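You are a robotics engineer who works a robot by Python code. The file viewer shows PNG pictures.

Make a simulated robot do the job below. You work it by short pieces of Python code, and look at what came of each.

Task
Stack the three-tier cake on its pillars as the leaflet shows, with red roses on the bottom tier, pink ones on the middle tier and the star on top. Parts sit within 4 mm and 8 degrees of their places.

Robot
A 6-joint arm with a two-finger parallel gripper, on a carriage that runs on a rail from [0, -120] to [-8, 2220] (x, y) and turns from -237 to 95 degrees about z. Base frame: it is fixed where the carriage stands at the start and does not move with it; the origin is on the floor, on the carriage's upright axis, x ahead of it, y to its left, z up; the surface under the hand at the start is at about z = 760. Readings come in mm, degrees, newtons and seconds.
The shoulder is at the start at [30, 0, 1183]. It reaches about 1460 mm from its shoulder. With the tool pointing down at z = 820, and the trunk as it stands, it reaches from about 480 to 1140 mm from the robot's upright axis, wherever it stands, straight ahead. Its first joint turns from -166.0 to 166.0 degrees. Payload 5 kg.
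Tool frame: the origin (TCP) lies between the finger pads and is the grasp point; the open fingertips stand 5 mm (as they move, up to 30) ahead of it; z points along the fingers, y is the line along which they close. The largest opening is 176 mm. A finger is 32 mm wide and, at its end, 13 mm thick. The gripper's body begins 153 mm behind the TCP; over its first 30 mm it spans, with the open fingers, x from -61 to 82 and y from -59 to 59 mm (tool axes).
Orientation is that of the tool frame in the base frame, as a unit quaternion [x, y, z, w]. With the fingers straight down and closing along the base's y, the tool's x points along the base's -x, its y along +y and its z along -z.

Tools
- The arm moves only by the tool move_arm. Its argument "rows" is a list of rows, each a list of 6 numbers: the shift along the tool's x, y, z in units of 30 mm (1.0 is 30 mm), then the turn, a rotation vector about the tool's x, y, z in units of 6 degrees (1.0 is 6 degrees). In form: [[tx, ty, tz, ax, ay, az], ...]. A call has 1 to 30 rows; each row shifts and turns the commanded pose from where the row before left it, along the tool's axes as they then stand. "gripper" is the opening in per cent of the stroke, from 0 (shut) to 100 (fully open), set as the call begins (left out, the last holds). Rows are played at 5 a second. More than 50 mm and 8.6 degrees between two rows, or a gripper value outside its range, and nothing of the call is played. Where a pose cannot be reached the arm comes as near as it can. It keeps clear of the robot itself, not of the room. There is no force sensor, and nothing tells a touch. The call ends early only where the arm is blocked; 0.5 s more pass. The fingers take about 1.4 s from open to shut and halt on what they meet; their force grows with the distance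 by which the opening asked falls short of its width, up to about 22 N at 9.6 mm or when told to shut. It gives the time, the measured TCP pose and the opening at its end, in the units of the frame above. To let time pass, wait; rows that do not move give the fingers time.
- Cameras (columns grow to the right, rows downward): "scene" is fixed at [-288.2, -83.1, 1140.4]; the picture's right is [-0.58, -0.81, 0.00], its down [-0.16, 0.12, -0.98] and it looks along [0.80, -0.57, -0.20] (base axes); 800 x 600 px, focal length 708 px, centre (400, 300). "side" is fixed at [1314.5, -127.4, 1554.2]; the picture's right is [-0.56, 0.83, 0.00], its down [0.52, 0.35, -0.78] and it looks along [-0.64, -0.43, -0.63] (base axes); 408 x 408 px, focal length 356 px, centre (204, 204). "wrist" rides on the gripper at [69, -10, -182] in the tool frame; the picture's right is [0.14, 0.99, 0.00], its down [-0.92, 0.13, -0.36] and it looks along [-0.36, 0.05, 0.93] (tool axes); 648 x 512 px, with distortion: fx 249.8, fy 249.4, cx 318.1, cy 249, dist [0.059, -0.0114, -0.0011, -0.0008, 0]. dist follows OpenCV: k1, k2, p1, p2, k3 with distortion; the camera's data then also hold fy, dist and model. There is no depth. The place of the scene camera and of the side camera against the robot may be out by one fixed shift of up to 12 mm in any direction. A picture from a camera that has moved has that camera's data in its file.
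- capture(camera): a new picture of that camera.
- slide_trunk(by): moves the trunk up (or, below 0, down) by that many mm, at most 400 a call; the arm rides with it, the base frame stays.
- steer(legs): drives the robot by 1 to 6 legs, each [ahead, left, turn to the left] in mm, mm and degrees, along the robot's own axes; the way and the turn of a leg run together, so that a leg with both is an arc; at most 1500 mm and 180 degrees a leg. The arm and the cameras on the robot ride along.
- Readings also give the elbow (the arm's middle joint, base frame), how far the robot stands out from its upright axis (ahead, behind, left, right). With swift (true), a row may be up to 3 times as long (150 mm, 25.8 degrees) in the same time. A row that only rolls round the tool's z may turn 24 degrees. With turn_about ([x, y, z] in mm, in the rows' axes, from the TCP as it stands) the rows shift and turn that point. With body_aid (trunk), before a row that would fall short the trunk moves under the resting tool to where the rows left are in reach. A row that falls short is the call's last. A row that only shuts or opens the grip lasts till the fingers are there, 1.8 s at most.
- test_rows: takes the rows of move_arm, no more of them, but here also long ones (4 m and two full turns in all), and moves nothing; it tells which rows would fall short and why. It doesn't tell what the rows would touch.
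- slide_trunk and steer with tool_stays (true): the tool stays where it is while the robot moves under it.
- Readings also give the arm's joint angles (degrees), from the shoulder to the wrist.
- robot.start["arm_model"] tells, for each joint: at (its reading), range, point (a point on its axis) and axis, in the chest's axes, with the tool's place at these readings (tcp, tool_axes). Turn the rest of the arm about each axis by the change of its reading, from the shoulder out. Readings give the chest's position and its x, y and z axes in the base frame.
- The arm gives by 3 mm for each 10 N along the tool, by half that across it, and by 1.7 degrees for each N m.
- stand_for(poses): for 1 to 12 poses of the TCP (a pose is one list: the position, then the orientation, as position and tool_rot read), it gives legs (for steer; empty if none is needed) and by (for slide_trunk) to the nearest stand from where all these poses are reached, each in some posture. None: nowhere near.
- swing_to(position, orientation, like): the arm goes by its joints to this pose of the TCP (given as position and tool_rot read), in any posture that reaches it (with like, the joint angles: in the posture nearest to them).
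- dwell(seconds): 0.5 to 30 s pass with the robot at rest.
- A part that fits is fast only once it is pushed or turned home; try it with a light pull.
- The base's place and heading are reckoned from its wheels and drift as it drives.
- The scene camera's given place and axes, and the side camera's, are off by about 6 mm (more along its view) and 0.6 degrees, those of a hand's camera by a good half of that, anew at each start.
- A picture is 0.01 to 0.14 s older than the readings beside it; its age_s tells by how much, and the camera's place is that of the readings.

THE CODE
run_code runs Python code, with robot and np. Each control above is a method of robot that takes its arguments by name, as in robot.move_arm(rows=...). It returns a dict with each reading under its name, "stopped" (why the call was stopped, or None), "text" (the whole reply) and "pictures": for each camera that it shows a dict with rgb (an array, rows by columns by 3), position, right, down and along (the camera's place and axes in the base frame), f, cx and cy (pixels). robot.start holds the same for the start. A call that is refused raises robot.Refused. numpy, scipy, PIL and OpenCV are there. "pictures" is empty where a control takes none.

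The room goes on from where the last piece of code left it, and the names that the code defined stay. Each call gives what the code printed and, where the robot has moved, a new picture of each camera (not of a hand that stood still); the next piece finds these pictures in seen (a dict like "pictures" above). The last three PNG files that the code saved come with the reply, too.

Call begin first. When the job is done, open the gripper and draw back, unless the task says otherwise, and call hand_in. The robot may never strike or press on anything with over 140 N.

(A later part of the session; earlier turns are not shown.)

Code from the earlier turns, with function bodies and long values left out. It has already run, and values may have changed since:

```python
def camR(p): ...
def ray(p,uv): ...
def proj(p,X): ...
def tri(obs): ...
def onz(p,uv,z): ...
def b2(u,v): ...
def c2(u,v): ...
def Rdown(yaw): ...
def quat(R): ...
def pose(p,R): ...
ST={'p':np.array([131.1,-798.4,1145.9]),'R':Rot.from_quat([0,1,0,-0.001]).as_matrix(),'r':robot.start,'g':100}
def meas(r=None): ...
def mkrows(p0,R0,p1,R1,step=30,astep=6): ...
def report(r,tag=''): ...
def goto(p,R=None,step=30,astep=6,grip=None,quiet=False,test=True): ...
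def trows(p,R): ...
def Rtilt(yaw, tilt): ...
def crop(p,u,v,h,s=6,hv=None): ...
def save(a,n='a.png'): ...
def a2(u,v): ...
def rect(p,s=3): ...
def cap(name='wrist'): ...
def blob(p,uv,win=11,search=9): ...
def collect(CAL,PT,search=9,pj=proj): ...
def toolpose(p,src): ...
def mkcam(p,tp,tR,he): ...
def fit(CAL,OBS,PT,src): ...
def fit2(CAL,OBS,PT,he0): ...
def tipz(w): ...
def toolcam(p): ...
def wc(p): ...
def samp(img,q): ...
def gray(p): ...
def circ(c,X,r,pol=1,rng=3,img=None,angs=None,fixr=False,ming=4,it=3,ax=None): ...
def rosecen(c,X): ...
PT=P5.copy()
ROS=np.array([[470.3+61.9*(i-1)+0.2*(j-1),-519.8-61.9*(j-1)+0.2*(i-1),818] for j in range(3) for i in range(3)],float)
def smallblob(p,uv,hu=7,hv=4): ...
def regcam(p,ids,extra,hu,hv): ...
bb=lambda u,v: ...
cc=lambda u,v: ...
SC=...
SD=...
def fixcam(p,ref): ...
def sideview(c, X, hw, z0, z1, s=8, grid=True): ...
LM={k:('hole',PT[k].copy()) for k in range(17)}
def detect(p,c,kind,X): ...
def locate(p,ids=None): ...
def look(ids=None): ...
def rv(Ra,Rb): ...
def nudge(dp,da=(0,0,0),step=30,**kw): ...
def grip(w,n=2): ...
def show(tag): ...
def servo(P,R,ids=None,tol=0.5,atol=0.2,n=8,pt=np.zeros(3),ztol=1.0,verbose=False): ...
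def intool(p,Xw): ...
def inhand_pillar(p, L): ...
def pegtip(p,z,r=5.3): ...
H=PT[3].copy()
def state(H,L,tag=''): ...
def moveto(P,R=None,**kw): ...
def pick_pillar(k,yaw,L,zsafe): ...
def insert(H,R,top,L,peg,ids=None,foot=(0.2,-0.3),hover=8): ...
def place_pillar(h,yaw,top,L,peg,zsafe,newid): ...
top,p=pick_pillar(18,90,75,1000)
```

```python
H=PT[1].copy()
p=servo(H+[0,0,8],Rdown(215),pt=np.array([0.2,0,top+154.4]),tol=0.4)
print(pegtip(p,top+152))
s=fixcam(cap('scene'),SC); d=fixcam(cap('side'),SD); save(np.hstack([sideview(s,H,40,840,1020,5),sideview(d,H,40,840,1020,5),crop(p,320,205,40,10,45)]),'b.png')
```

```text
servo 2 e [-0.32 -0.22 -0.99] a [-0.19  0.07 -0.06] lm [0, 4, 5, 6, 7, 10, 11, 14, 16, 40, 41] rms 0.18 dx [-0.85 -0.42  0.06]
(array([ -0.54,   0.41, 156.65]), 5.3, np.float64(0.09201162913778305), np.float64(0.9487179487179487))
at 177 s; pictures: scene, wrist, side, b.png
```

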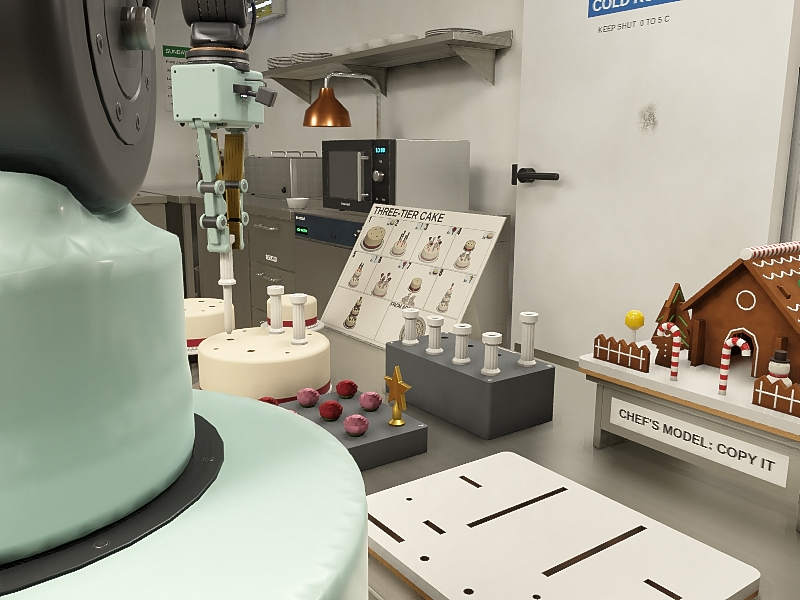

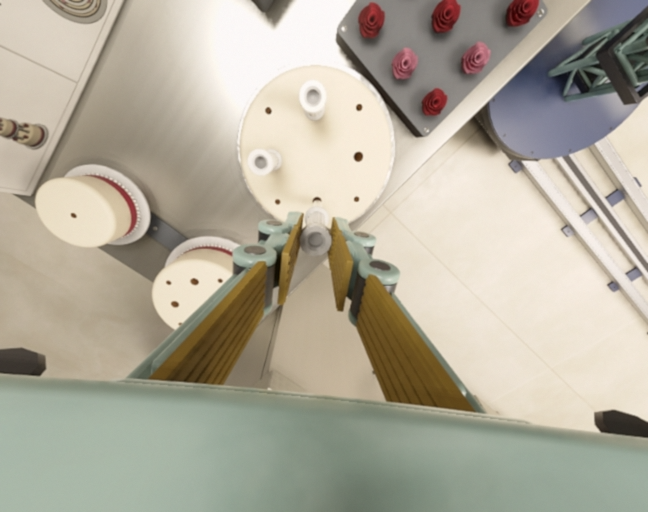

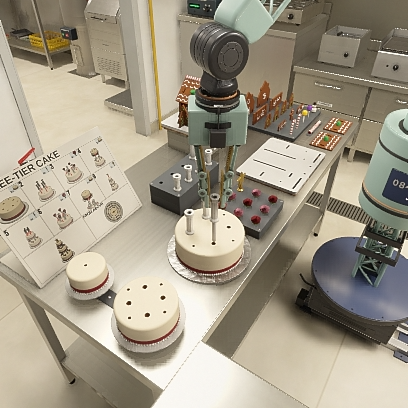

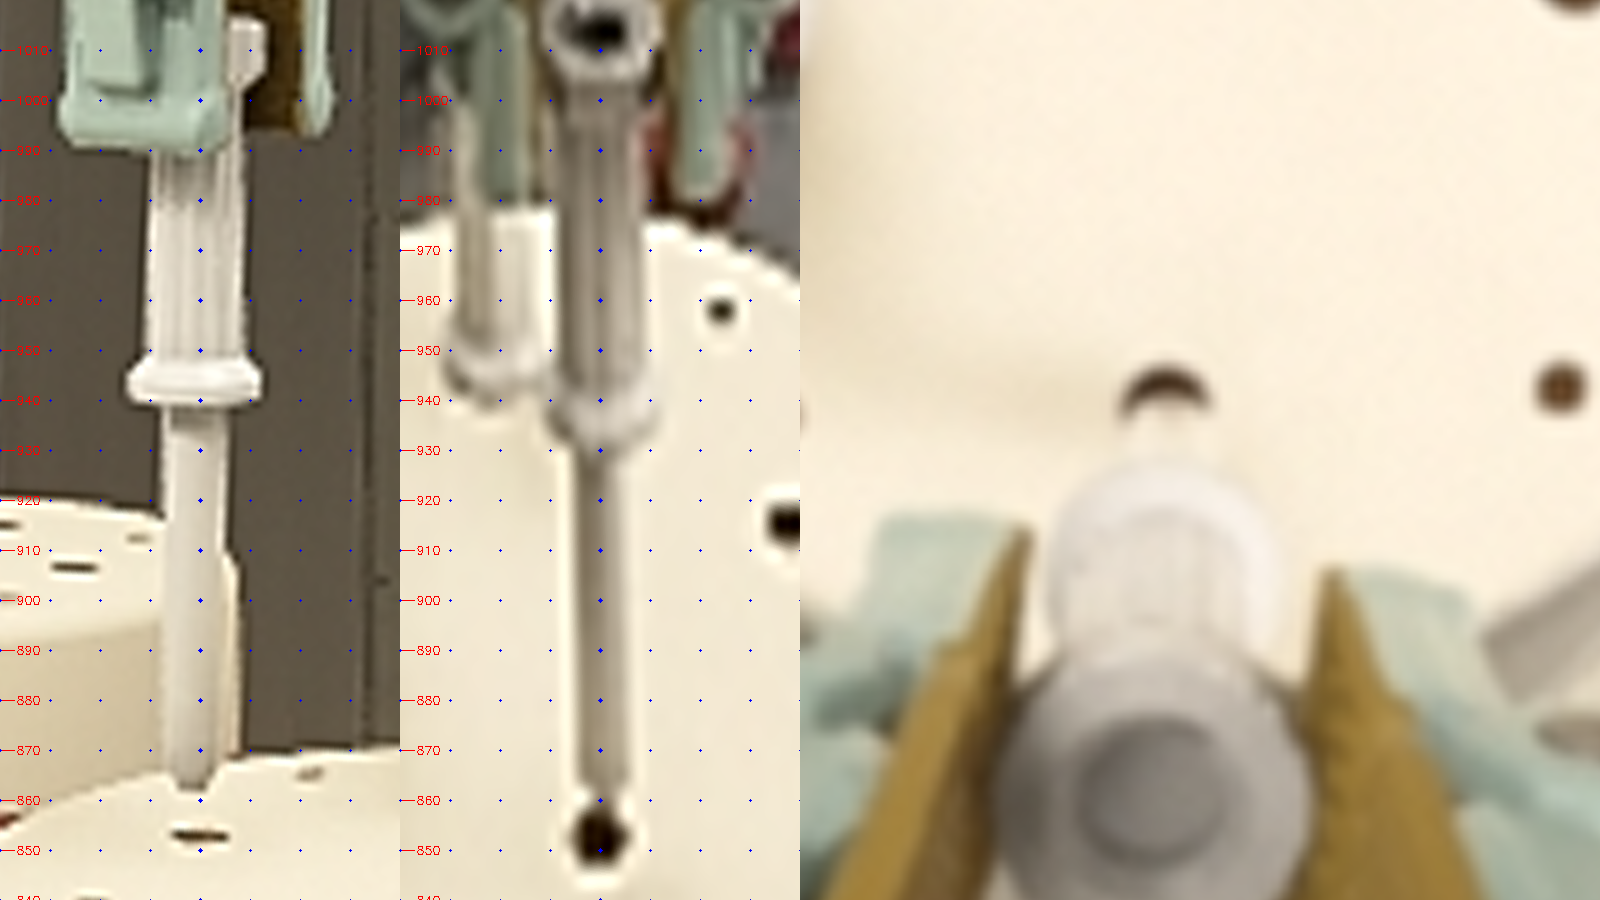

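```python
def finish_pillar(H,R,top,L,peg,newid,foot):
    p,lag=insert(H,R,top,L,peg,foot=foot)
    assert abs(p['P'][2]-H[2]-top-L)<1.0 and lag>0.8
    nudge([0,0,lag-0.5]); grip(42); nudge([0,0,50],step=12)
    LM[newid]=('sock',H+[0,0,L-1.8])
def place_pillar(h,yaw,top,L,peg,zsafe,newid,go=True):
    H=LM[h][1].copy(); R=Rdown(yaw); del LM[h]
    moveto([ST['p'][0],ST['p'][1],zsafe],step=20); moveto([H[0],H[1],zsafe],R,step=25)
    moveto([H[0],H[1],H[2]+top+L+peg+12],step=20)
    p=servo(H+[0,0,10],R,pt=np.array([0,0,top+L+peg]),tol=0.6)
    f=pegtip(p,top+L+peg-2.4); print('tip',f)
    assert f is not None and np.hypot(*f[0][:2])<1.5 and f[2]<0.2
    if go: finish_pillar(H,R,top,L,peg,newid,f[0][:2]+[0.1,0])
finish_pillar(H,Rdown(215),top,75,79.4,42,(-0.5,0.45))
top,p=pick_pillar(17,110,75,1000)
place_pillar(0,260,top,75,79.4,1120,43)
```

```text
servo 6 e [ 0.01 -0.05 -0.75] a [-0.14  0.11 -0.06] lm [0, 4, 5, 6, 7, 10, 11, 14, 16, 41] rms 0.08 dx [ 0.45 -0.2   0.1 ]
   P-H [ -0.39  -1.11 155.76] lag -0.3
   P-H [  0.52  -1.74 146.56] lag -0.5
   P-H [  1.11  -0.01 128.69] lag -0.4
   P-H [  0.64   0.33 108.88] lag -0.2
   P-H [-0.43 -0.95 82.77] lag -0.9
   seat P-H [-0.86 -1.   79.47] expected 79.7 lag 2.3 w 25.6
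grip 42.4 [727.7, -491.3, 932.6] None
  servo 0 e [-0.65 -0.31 -0.05] a [-0.11  0.05 -0.27] lm [21, 22, 23, 24] rms 0.08 dx [ 0.58  0.3  -0.22]
  servo 8 e [-0.22 -0.33 -0.42] a [ 0.4  -0.05  0.19] lm [21, 22, 23, 24] rms 0.07 dx [-0.24  0.4  -0.04]
before ((array([ 1.  , -0.75,  6.6 ]), np.float64(6.716372412305486), np.float64(0.20459917742570966), np.float64(1.0)), (array([ 1.07, -0.16, 76.9 ]), 13, np.float64(0.024169823932238543), np.float64(1.0)))
grip 29.7 [390.6, -800.4, 924.6] None
grip 25.7 [390.5, -800.4, 924.5] None
held: top at 5.883026591110934 foot (array([ 1.29,  0.15, 76.9 ]), 13, np.float64(0.10502374672969772), np.float64(1.0)) w 25.7
  servo 5 e [-0.08 -0.01  0.2 ] a [-0.17  0.04  0.08] lm [5, 6, 7, 8, 9, 10, 11, 12, 13, 14, 15, 40, 41, 42] rms 0.20 dx [-0.06 -0.04  0.42]
tip (array([  0.41,   0.23, 157.88]), 5.3, np.float64(0.10115389903668914), np.float64(0.9230769230769231))
  servo 4 e [ 0.1   0.27 -0.85] a [-0.18  0.07  0.07] lm [5, 6, 7, 8, 9, 10, 11, 12, 13, 14, 15, 40, 41, 42] rms 0.19 dx [0.32 0.09 0.82]
   P-H [  0.65  -0.64 157.2 ] lag -0.1
   P-H [ -0.11   0.02 147.23] lag -1.1
   P-H [  0.9    0.11 130.64] lag 0.4
   P-H [  1.26   0.22 109.32] lag -1.0
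   P-H [ 0.7  -0.15 84.68] lag -0.2
   seat P-H [ 0.73 -0.02 81.15] expected 80.9 lag 2.8 w 25.7
grip 42.1 [648.9, -490.3, 933.6] None
at 226 s; pictures: scene, wrist, side
```

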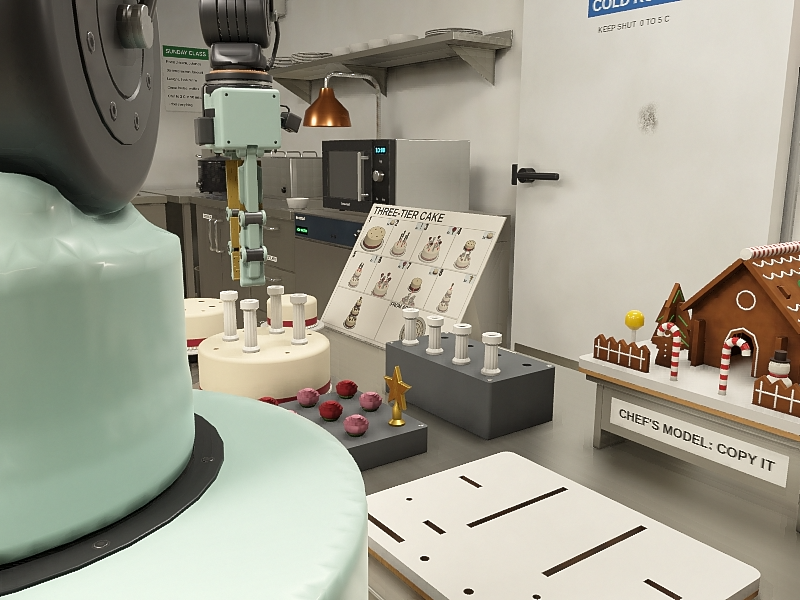

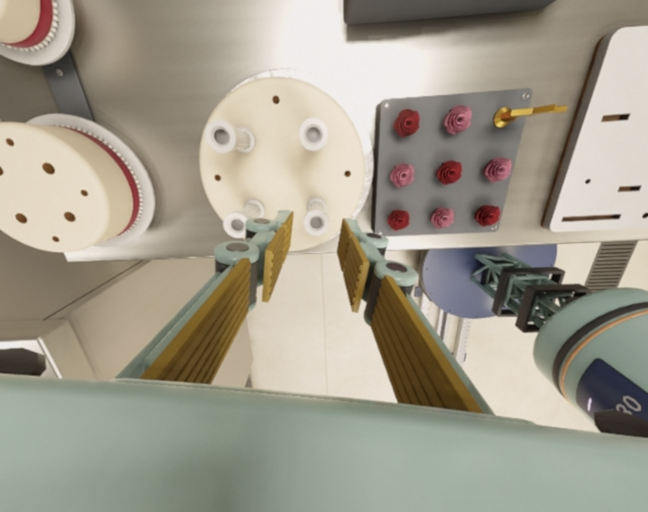

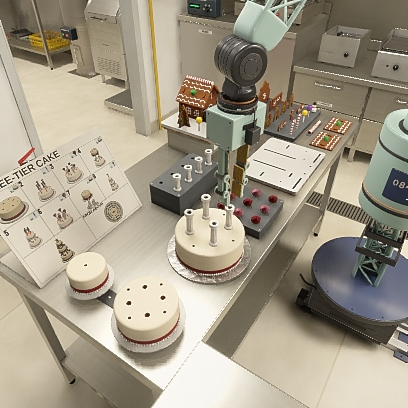

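```python
def remeasure(ids,views,kind='sock'):
    for k in ids:
        ob=[]
        for p in views:
            d=detect(p,p['cam'],kind,LM[k][1])
            if d is not None: ob.append((p['cam'],d[0]))
        if len(ob)>=3:
            X,e=tri(ob); print(k,len(ob),X,'shift',X-LM[k][1],'res',np.abs(e).max()); LM[k]=(kind,X)
        else: print(k,'only',len(ob))
V=[]; known=[k for k in LM if k<40]
for P,yaw in (([688,-480,985],270),([740,-529,985],180),([688,-580,985],90),([640,-529,985],0)):
    moveto(P,Rdown(yaw)); V.append(look(known)); print(V[-1]['info'])
remeasure([40,41,42,43],V)
X=ROS[8].copy(); R=Rdown(0)
moveto([X[0],X[1],985],R); moveto([X[0],X[1],870],step=20); p=servo([X[0],X[1],870],R,tol=0.8)
nudge([0,0,-30],step=10); p=servo([X[0],X[1],840],R,tol=0.8)
nudge([0,0,-8],step=4); p=servo([X[0],X[1],832],R,tol=0.4,ztol=0.6)
save(crop(p,320,225,70,8,60))
```

```text
lm [4, 5, 6, 7, 8, 9, 10, 11, 12, 14, 15] rms 0.07 dx [ 0.78  0.08 -0.05]
lm [4, 5, 6, 7, 8, 9, 10, 11, 12, 14, 15] rms 0.05 dx [ 0.51 -0.09 -0.04]
lm [4, 6, 7, 8, 9, 10, 11, 12, 13, 14, 15, 16, 21, 22, 23] rms 0.05 dx [ 0.02 -0.34 -0.01]
lm [4, 5, 6, 7, 23, 24] rms 0.13 dx [-0.28  0.25  0.32]
40 only 2
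41 4 [ 727.8  -568.5   927.48] shift [0.18 0.14 1.35] res 0.1
42 4 [ 727.29 -490.05  926.84] shift [-0.7  -0.63  0.75] res 0.2
43 4 [ 649.39 -489.58  926.97] shift [ 0.62 -0.45  0.8 ] res 0.3
  servo 1 e [-0.45 -0.07 -0.55] a [-0.02  0.19 -0.28] lm [7, 22, 23, 24] rms 0.10 dx [-0.28  0.91  0.01]
  servo 5 e [ 0.01 -0.35  0.36] a [-0.02  0.15 -0.3 ] lm [7, 23, 24] rms 0.15 dx [0.04 1.05 0.12]
  servo 8 e [ 0.26 -0.7   0.1 ] a [ 0.03 -0.26 -0.21] lm [7, 23] rms 0.02 dx [0.42 1.43 0.42]
at 247 s; pictures: scene, wrist, side, a.png
```

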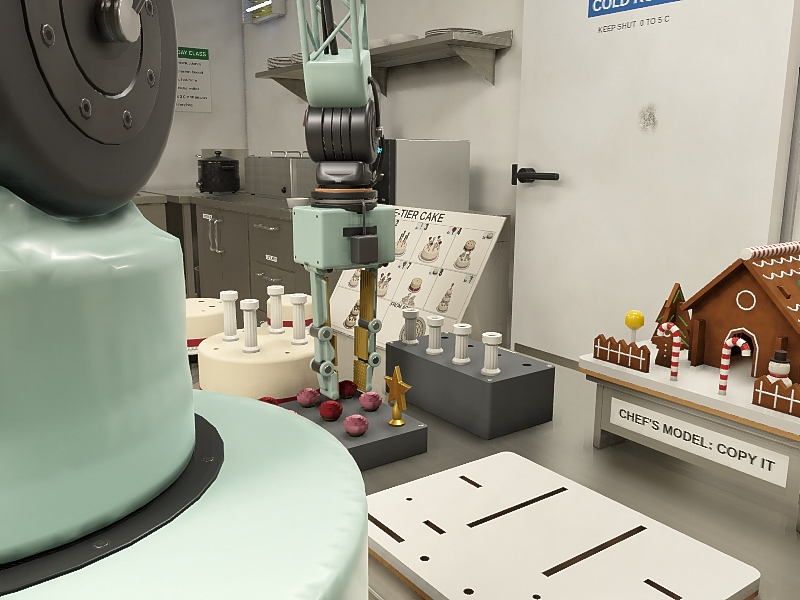

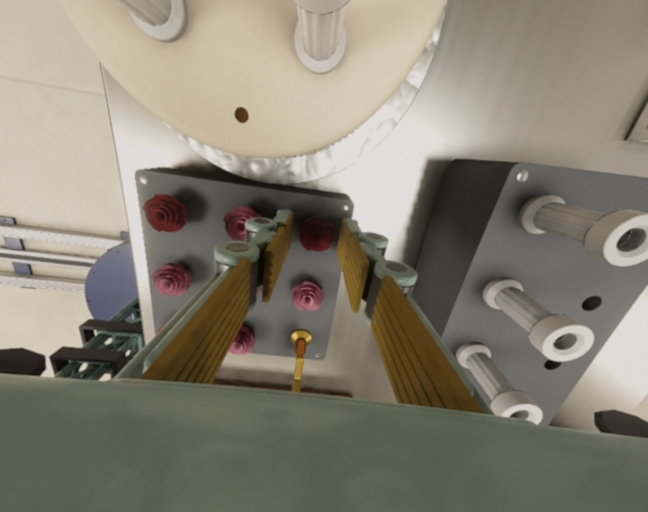

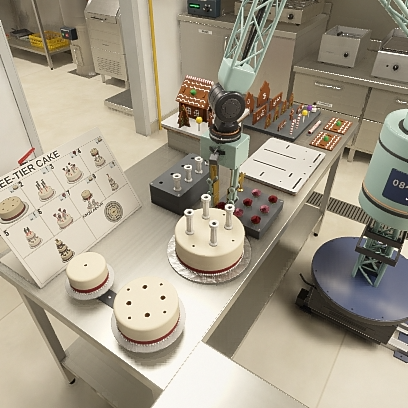

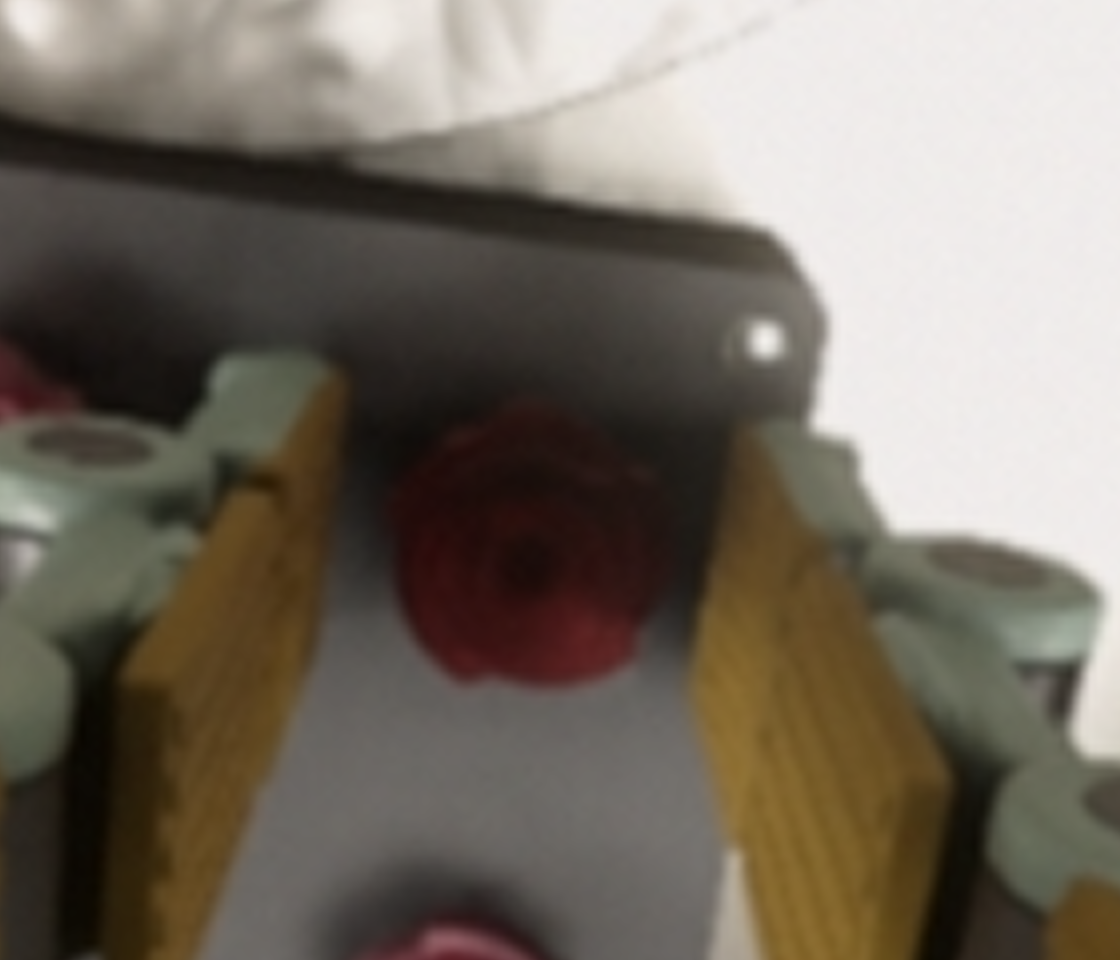

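```python
p=servo([X[0],X[1],832],R,tol=0.4,ztol=0.6,atol=0.35)
def rosetool(p,z=14):
    return circ(toolcam(p),[0,0,z],2.7,1,1.8,img=p['rgb'][...,0].astype(float),ming=1.5)
print(rosetool(p)); ims=[crop(p,320,230,35,8,35)]
grip(34); r=grip(16); p=look(); pg=p; print(p['P'],rosetool(p)); ims.append(crop(p,320,230,35,8,35))
nudge([0,0,30],step=5); nudge([0,0,30],step=10); p=look(); print(p['P'],p['grip'],rosetool(p)); ims.append(crop(p,320,230,35,8,35))
save(np.hstack(ims))
s=fixcam(cap('scene'),SC); d=fixcam(cap('side'),SD); save(np.hstack([sideview(s,p['P'],40,790,900,9),sideview(d,p['P'],40,790,900,9)]),'b.png')
```

```text
servo 1 e [-0.02  0.04  0.  ] a [-0.3  -0.06  0.19] lm [7, 23] rms 0.01 dx [0.21 0.09 0.33]
(array([ 0.24, -0.31, 14.  ]), np.float64(2.9518416291424745), np.float64(0.46380167050195586), np.float64(1.0))
grip 34.0 [532.0, -581.7, 832.5] None
grip 28.1 [531.9, -581.7, 832.5] None
[ 532.19 -581.58  832.15] (array([ 0.58,  0.21, 14.  ]), np.float64(3.1623798413225246), np.float64(0.2885725784401212), np.float64(1.0))
[ 531.64 -581.43  892.3 ] 28.1 (array([ 0.64,  0.23, 14.  ]), np.float64(3.1741626978721293), np.float64(0.28723649407618357), np.float64(1.0))
at 252 s; pictures: scene, wrist, side, a.png, b.png
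```

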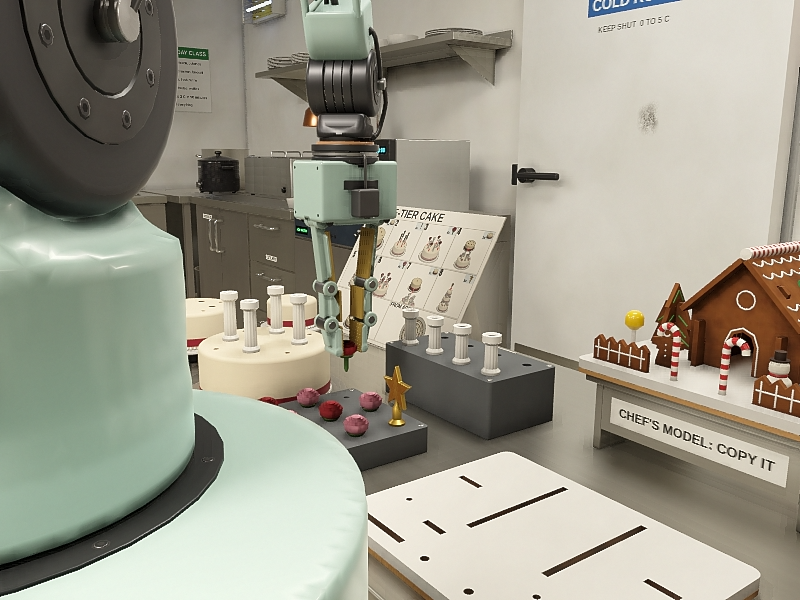

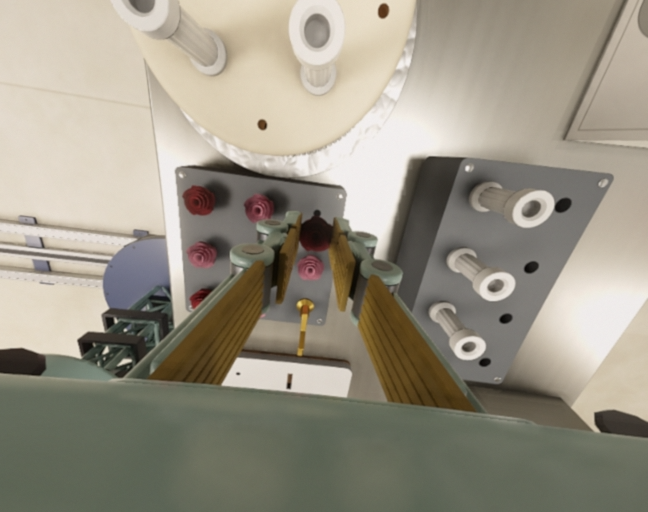

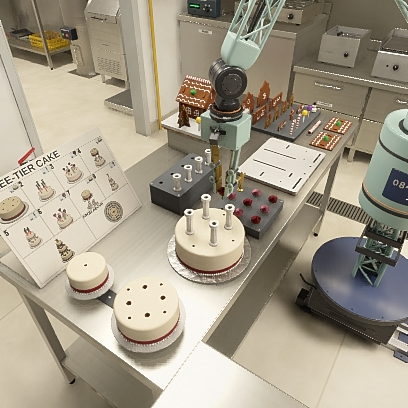

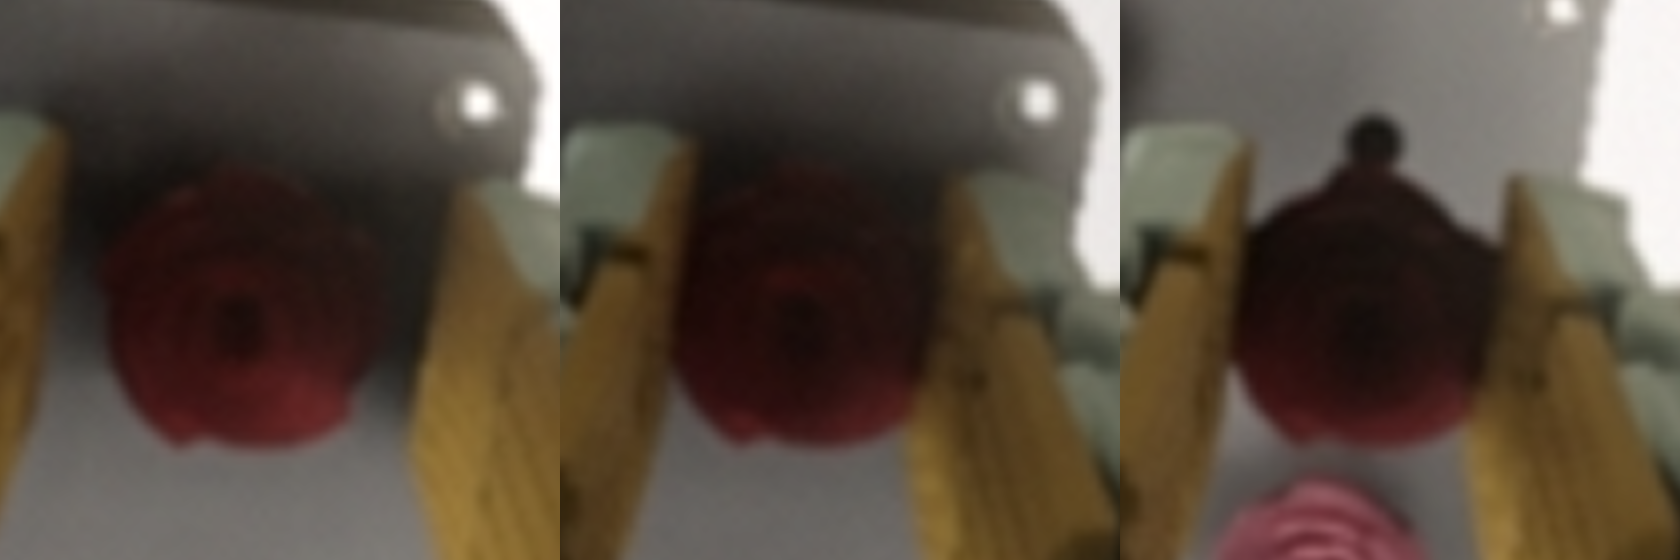

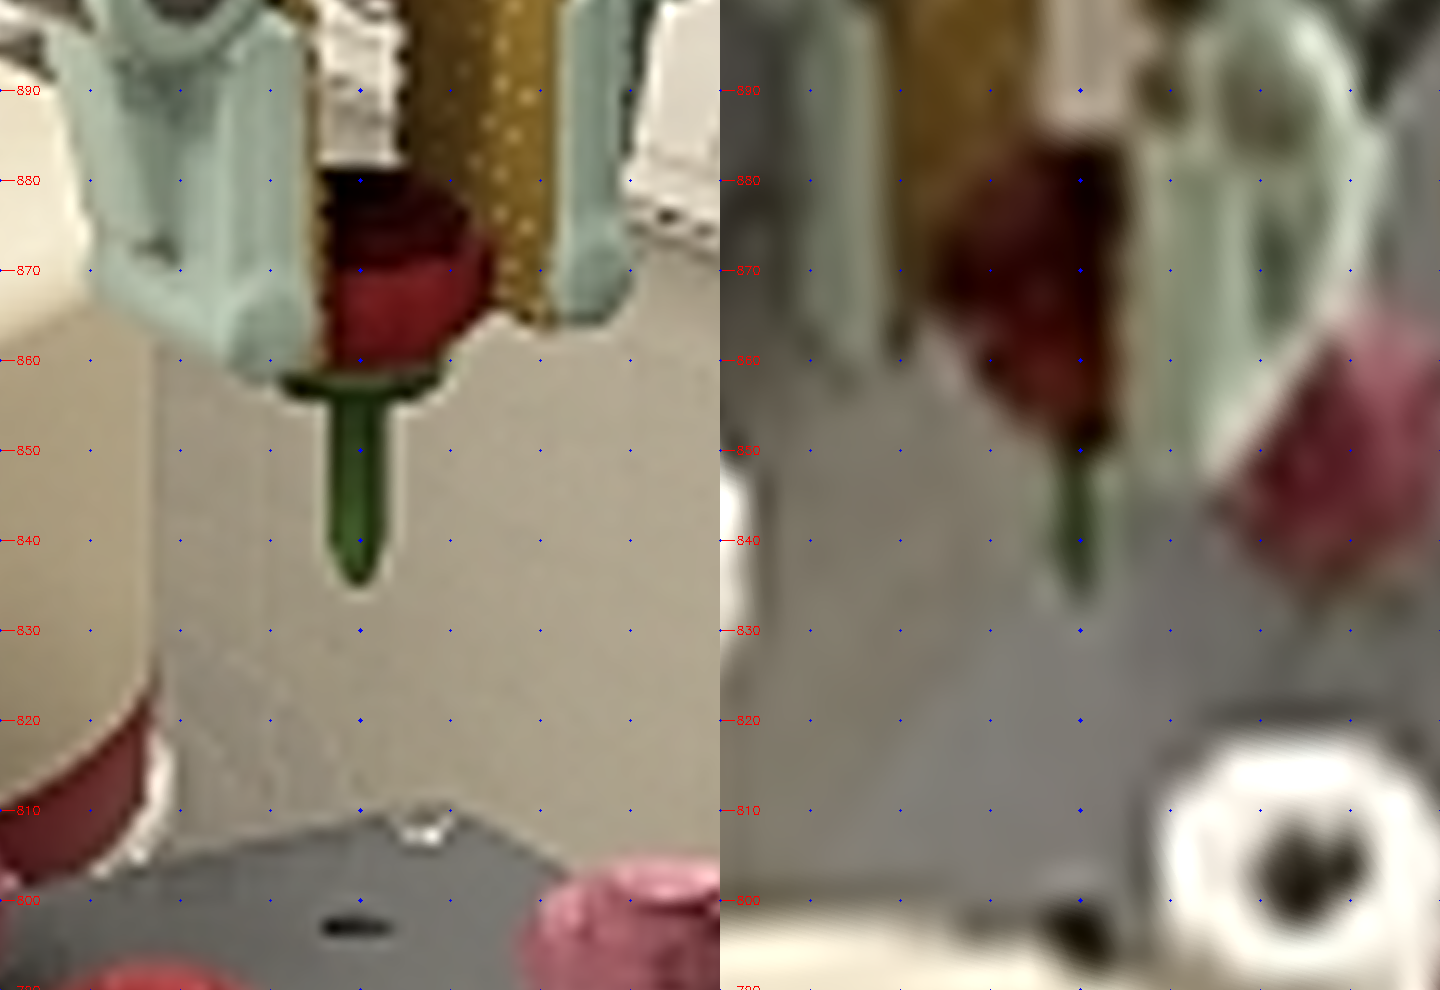

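```python
f=circ(p['cam'],[X[0],X[1],797.5],3.7,1,2); print('tray hole',f, 'in tool at grasp',intool(pg,f[0]))
del LM[33]
H=LM[7][1].copy()
moveto([ST['p'][0],ST['p'][1],1000]); moveto([H[0],H[1],1000]); p=servo([H[0],H[1],1000],R,tol=1)
print(circ(p['cam'],H,3.7,1,2,img=p['rgb'][...,2].astype(float)),H)
del LM[7]
nudge([0,0,-75],step=15); p=servo(H+[0,0,7],R,pt=np.array([0.2,0,57.3]),tol=0.4)
s=fixcam(cap('scene'),SC); d=fixcam(cap('side'),SD); save(np.hstack([sideview(s,H,45,840,940,9),sideview(d,H,45,840,940,9)]),'b.png')
```

```text
tray hole (array([ 532.66, -581.34,  797.5 ]), np.float64(3.8886367911332833), np.float64(0.049164138165013416), np.float64(0.875)) in tool at grasp [ 0.45  0.01 34.65]
  servo 3 e [ 0.32  0.33 -0.38] a [-0.15  0.01 -0.28] lm [4, 5, 6, 7, 22, 23, 24, 41, 42, 43] rms 0.11 dx [-0.02  0.49 -0.15]
(array([ 610.22, -528.45,  853.01]), np.float64(3.3123491932068942), np.float64(0.08778568045585833), np.float64(1.0)) [ 610.23 -528.54  853.01]
  servo 8 e [-0.29  0.63 -0.14] a [ 0.16  0.31 -0.29] lm [4, 5, 6, 23, 24, 41, 42, 43] rms 0.17 dx [ 0.45 -0.26  0.14]
at 262 s; pictures: scene, wrist, side, b.png
```

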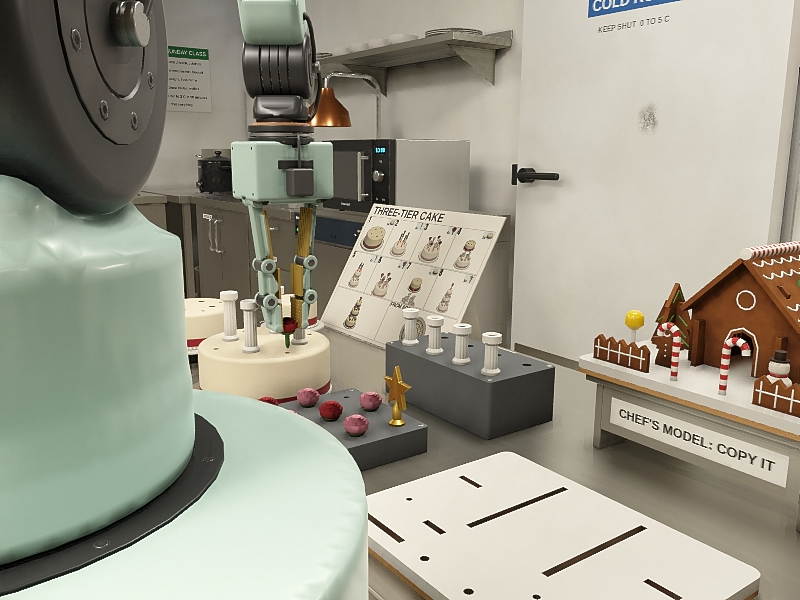

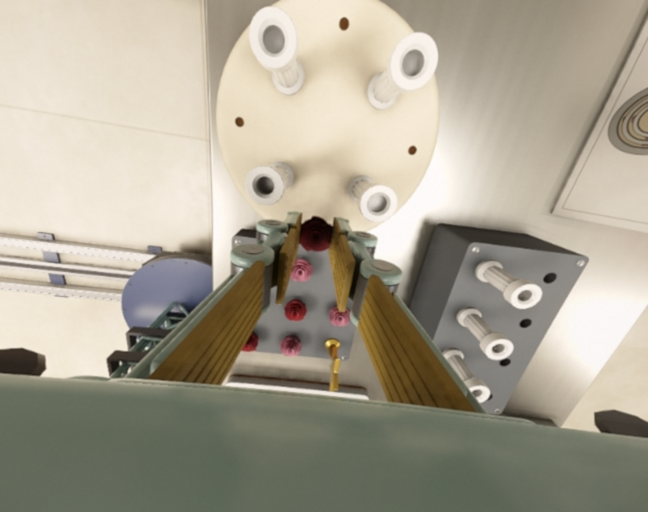

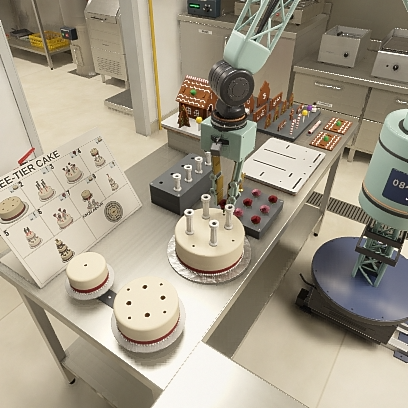

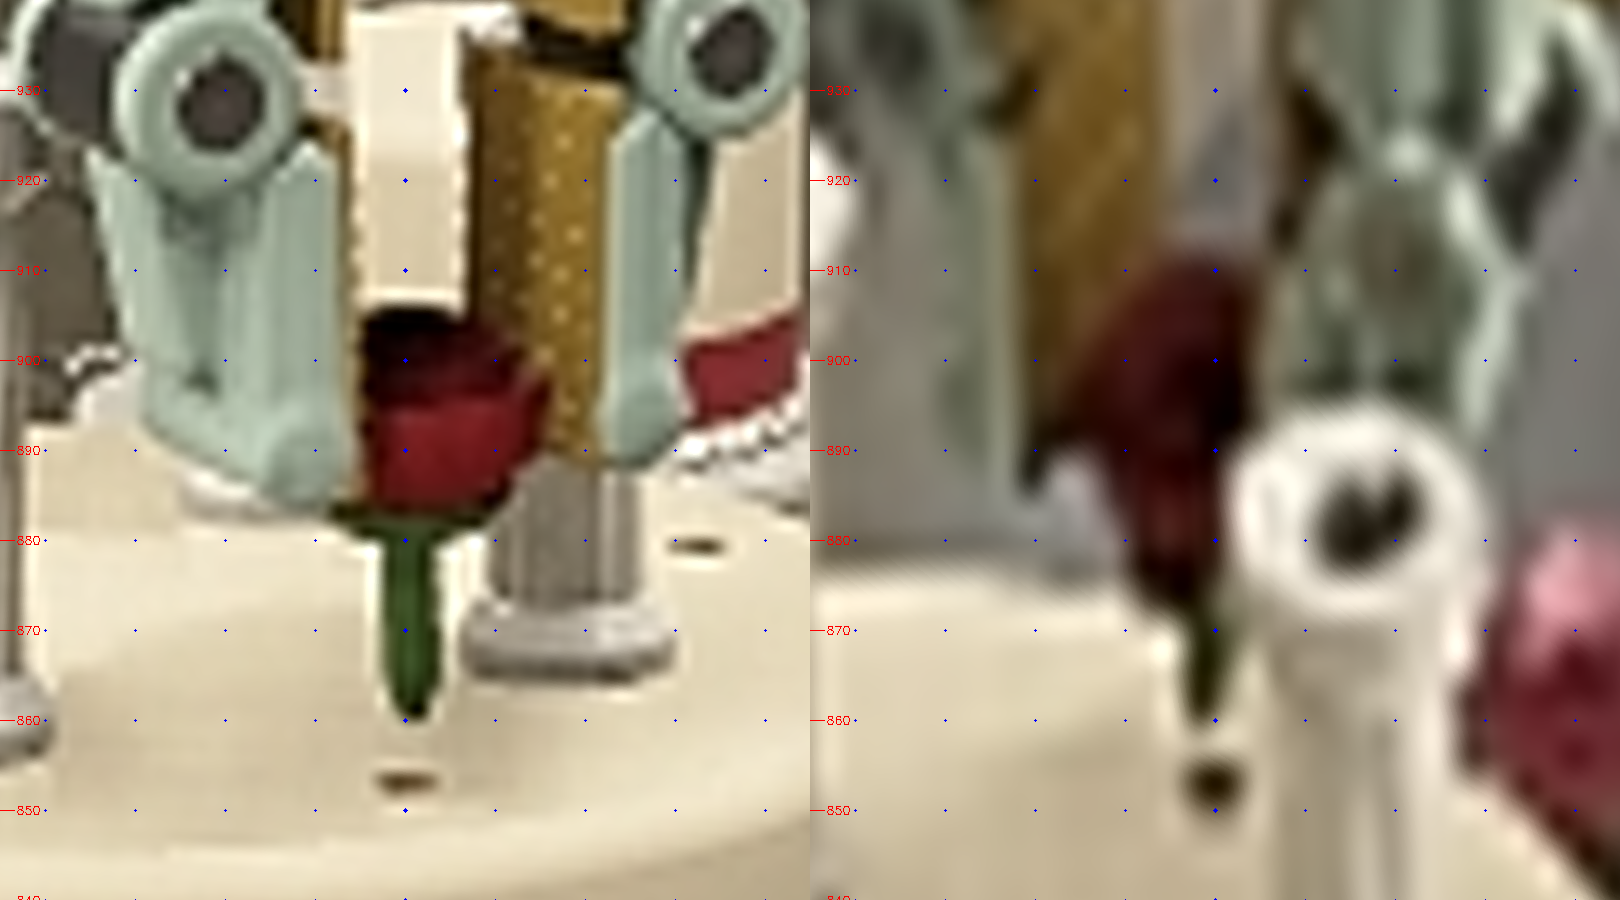

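```python
def insert_small(H,R,zs,stem,foot=(0,0),ids=None,push=2.0,hover=3):
    zt=zs+stem; ft=np.array([foot[0],foot[1],0])
    p=servo(H+[0,0,hover],R,ids=ids,pt=ft+[0,0,zt],tol=0.4,atol=0.4)
    lag0=(p['P']-ST['p'])[2]
    for hgt in (zt-4,zt-10,zs+3):
        d=p['P']+p['Q']@(ft+[0,0,zt])-H; e=np.zeros(3); e[2]=H[2]+hgt-lag0-ST['p'][2]
        e[:2]=np.clip(-d[:2]*0.4,-0.4,0.4)
        nudge(e,step=3); p=look(ids); lag=(p['P']-ST['p'])[2]-lag0
        print(f'   tip-H {p["P"]+p["Q"]@(ft+[0,0,zt])-H} lag {lag:.1f}')
        if lag>2.5: nudge([0,0,4]); raise RuntimeError('blocked')
    nudge([0,0,-3-push],step=2); p=look(ids); lag=(p['P']-ST['p'])[2]-lag0
    print(f'   seat {(p["P"]-H)[2]:.1f} expected {zs:.1f} lag {lag:.1f} w {p["grip"]}'); return p,lag
p,lag=insert_small(H,R,34.65,23,(0.45,0))
s=fixcam(cap('scene'),SC); a=sideview(s,H,45,840,920,9)
if abs(p['P'][2]-H[2]-34.65)<1.2:
    nudge([0,0,max(lag-0.5,0)]); grip(40); nudge([0,0,40],step=10); nudge([0,0,80],step=20)
s=fixcam(cap('scene'),SC); save(np.hstack([a,sideview(s,H,45,840,920,9)]),'b.png')
```

```text
servo 4 e [-0.12  0.21  0.43] a [-0.22 -0.12  0.25] lm [4, 5, 6, 23, 24, 41, 42, 43] rms 0.20 dx [0.64 0.2  0.36]
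   tip-H [ 0.08 -0.21 -2.75] lag 1.2
   tip-H [ 0.69  0.01 -9.18] lag 0.8
   tip-H [ -0.16   0.65 -19.16] lag 0.8
   seat 35.1 expected 34.6 lag 2.5 w 28.1
grip 39.5 [609.4, -529.5, 890.1] None
at 271 s; pictures: scene, wrist, side, b.png
```

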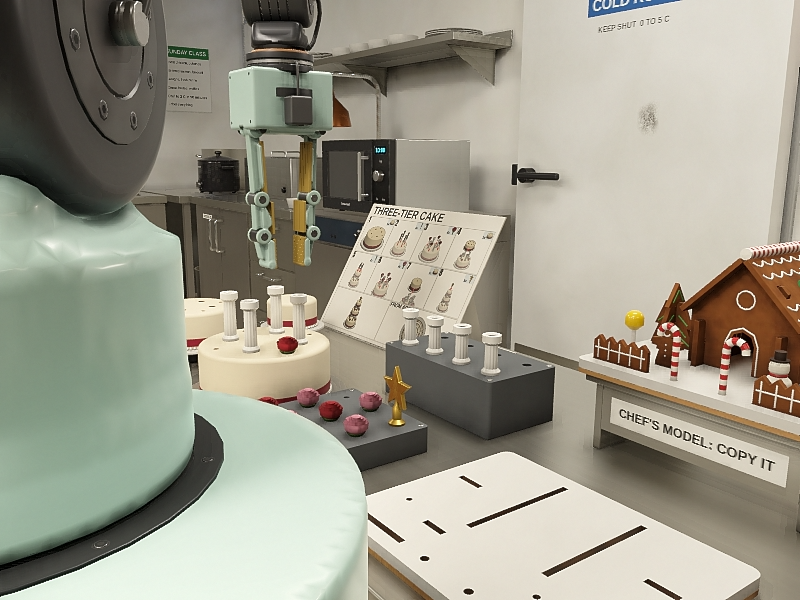

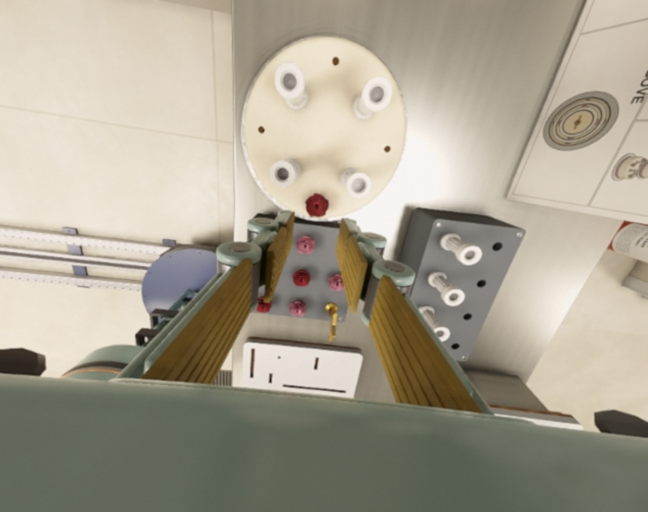

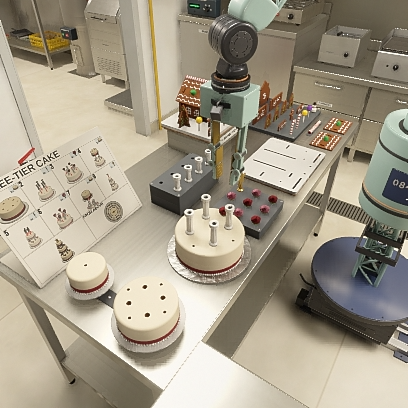

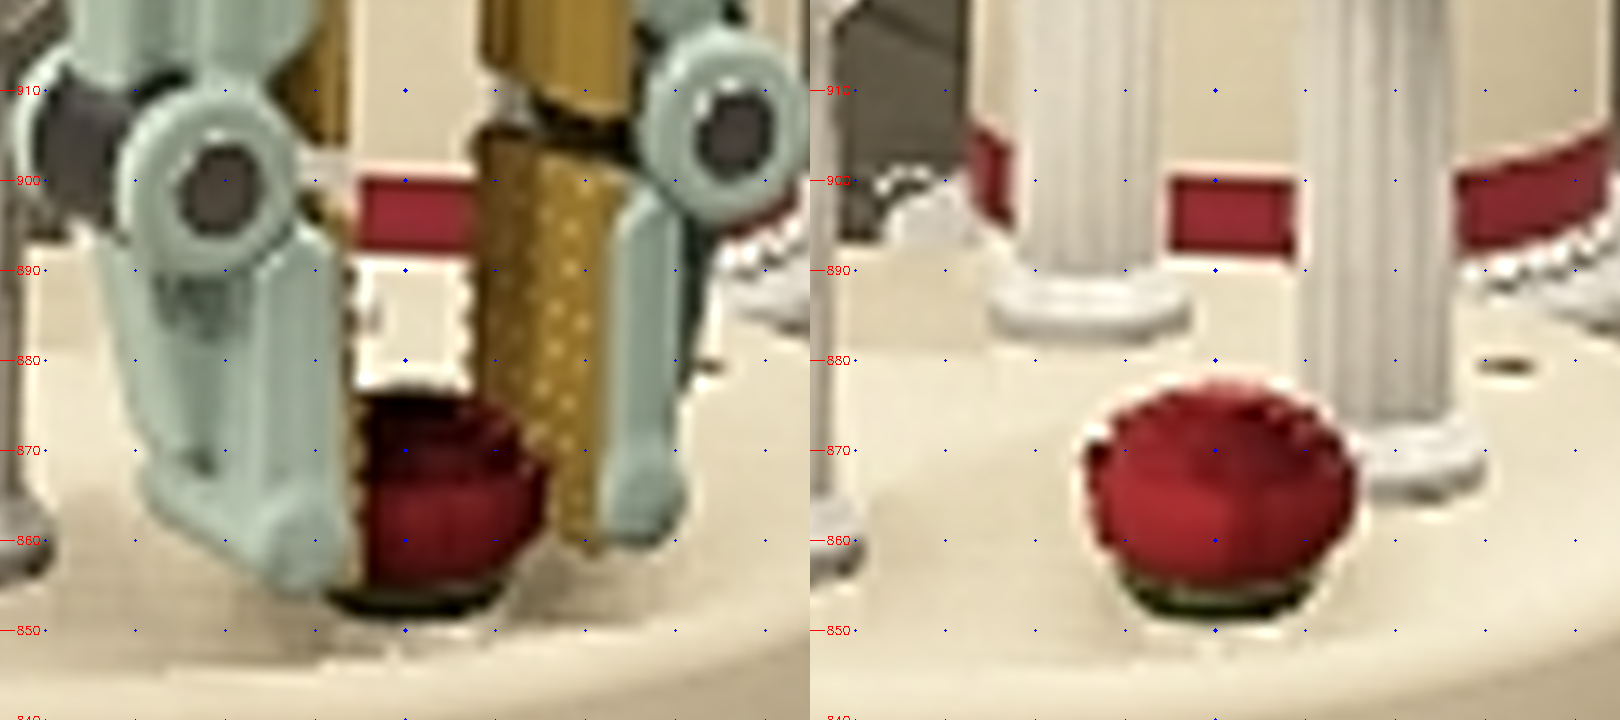

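```python
_detect=detect
def detect(p,c,kind,X):
    if kind in('thole','rhole'):
        q=proj(c,X)
        if not(12<q[0]<636 and 12<q[1]<385) or (np.array(X)-c['position'])@c['along']<50: return None
        r0=3.85 if kind=='thole' else 6.3
        f=circ(c,X,r0,1,2.2,ming=8)
        if f and f[2]<0.12 and abs(f[1]-r0)<0.5 and f[3]>0.9: return proj(c,f[0]),0.2
        return None
    return _detect(p,c,kind,X)
for k in range(25,34):
    if k in LM: LM[k]=('rose',ROS[k-25].copy())
LM[58]=('thole',ROS[8]*[1,1,0]+[0,0,797.5])
for k in range(4): LM[60+k]=('rhole',PT[17+k]*[1,1,0]+[0,0,843])
LM[40]=('sock',LM[40][1]+[0,0,0.8])
def curyaw():
    x=ST['R'][:,0]; y=np.degrees(np.arctan2(x[1],x[0])); return y+360 if y<-40 else y
def turnto(P,yaw,**kw):
    y0=curyaw(); P0=ST['p'].copy(); n=int(abs(yaw-y0)//150)+1
    for i in range(1,n+1): moveto(P0+(np.array(P,float)-P0)*i/n,Rdown(y0+(yaw-y0)*i/n),**kw)
def pick_rose(k,yaw,zsafe,off=0):
    X=ROS[k].copy(); R=Rdown(yaw); pt=np.array([off,0,0.]); T=X-R@pt
    moveto([ST['p'][0],ST['p'][1],max(zsafe,ST['p'][2])]); turnto([T[0],T[1],zsafe],yaw)
    if abs(ST['r']['grip_width']-42)>2.5: grip(42)
    moveto([T[0],T[1],868],step=25); servo([X[0],X[1],868],R,pt=pt,tol=0.9,atol=0.35)
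    nudge([0,0,-36],step=9); p=servo([X[0],X[1],832],R,pt=pt,tol=0.4,ztol=0.6,atol=0.35)
    a=crop(p,320,230,35,6,35)
    grip(34); r=grip(16); assert 26<r['grip_width']<31
    del LM[25+k]; pg=look()
    nudge([0,0,28],step=5); nudge([0,0,50],step=15); p=look()
    f=circ(p['cam'],[X[0],X[1],797.5],3.85,1,2); t=intool(pg,f[0]); print('tray hole',f,'in tool',t,'w',p['grip'])
    LM[50+k]=('thole',f[0].copy() if f[2]<0.12 else X*[1,1,0]+[0,0,797.5])
    s=fixcam(cap('scene'),SC); b=sideview(s,p['P']+R@pt,35,p['P'][2]-65,p['P'][2]+5,6)
    return t,np.hstack([a,crop(p,320,230,35,6,35),b[:420]])
def place_rose(h,yaw,t,zsafe):
    H=LM[h][1].copy(); R=Rdown(yaw); T=H-R@[t[0],t[1],0]
    moveto([ST['p'][0],ST['p'][1],zsafe],step=25); turnto([T[0],T[1],zsafe],yaw)
    p=servo([H[0],H[1],zsafe],R,pt=np.array([t[0],t[1],0]),tol=1,atol=0.35); del LM[h]
    nudge([0,0,H[2]+t[2]+23+8-zsafe],step=15)
    p,lag=insert_small(H,R,t[2],23,t[:2])
    assert abs(p['P'][2]-H[2]-t[2])<1.2
    nudge([0,0,max(lag-0.5,0)]); grip(40); nudge([0,0,30],step=10); moveto([ST['p'][0],ST['p'][1],zsafe],step=20)
t,im=pick_rose(2,0,1000); save(im)
place_rose(4,270,t,1005)
```

```text
servo 1 e [-0.37  0.56 -0.39] a [-0.16 -0.01 -0.28] lm [25, 26, 58] rms 0.32 dx [ 0.49 -0.56 -0.34]
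  servo 2 e [ 0.06 -0.16  0.53] a [0.05 0.25 0.13] lm [25, 26, 28, 32, 58] rms 0.25 dx [-0.1   0.12 -1.02]
grip 33.9 [531.2, -457.4, 832.6] None
grip 28.0 [531.3, -457.5, 832.6] None
tray hole (array([ 532.39, -457.27,  797.5 ]), np.float64(3.722900203442403), np.float64(0.011019629510494955), np.float64(1.0)) in tool [ 0.58 -0.13 33.73] w 28.0
  servo 1 e [ 0.67  0.41 -0.53] a [-0.02 -0.06 -0.25] lm [4, 5, 6, 8, 9, 10, 11, 12, 14, 15, 28, 30, 32, 41, 42, 43, 58, 52] rms 0.12 dx [ 0.29 -0.57  0.6 ]
  servo 2 e [-0.13 -0.26 -0.92] a [-0.05  0.01 -0.24] lm [5, 6, 15, 25, 26, 29, 30, 32, 40, 41, 42, 43, 58, 52] rms 0.32 dx [ 0.87 -0.58  0.4 ]
   tip-H [-0.28 -0.31 -5.25] lag -1.2
   tip-H [ -0.23  -0.35 -10.32] lag -0.3
   tip-H [ -0.21  -0.27 -20.65] lag -0.7
   seat 34.9 expected 33.7 lag 3.1 w 28.0
grip 39.4 [688.5, -451.1, 886.1] None
at 301 s; pictures: scene, wrist, side, a.png
```

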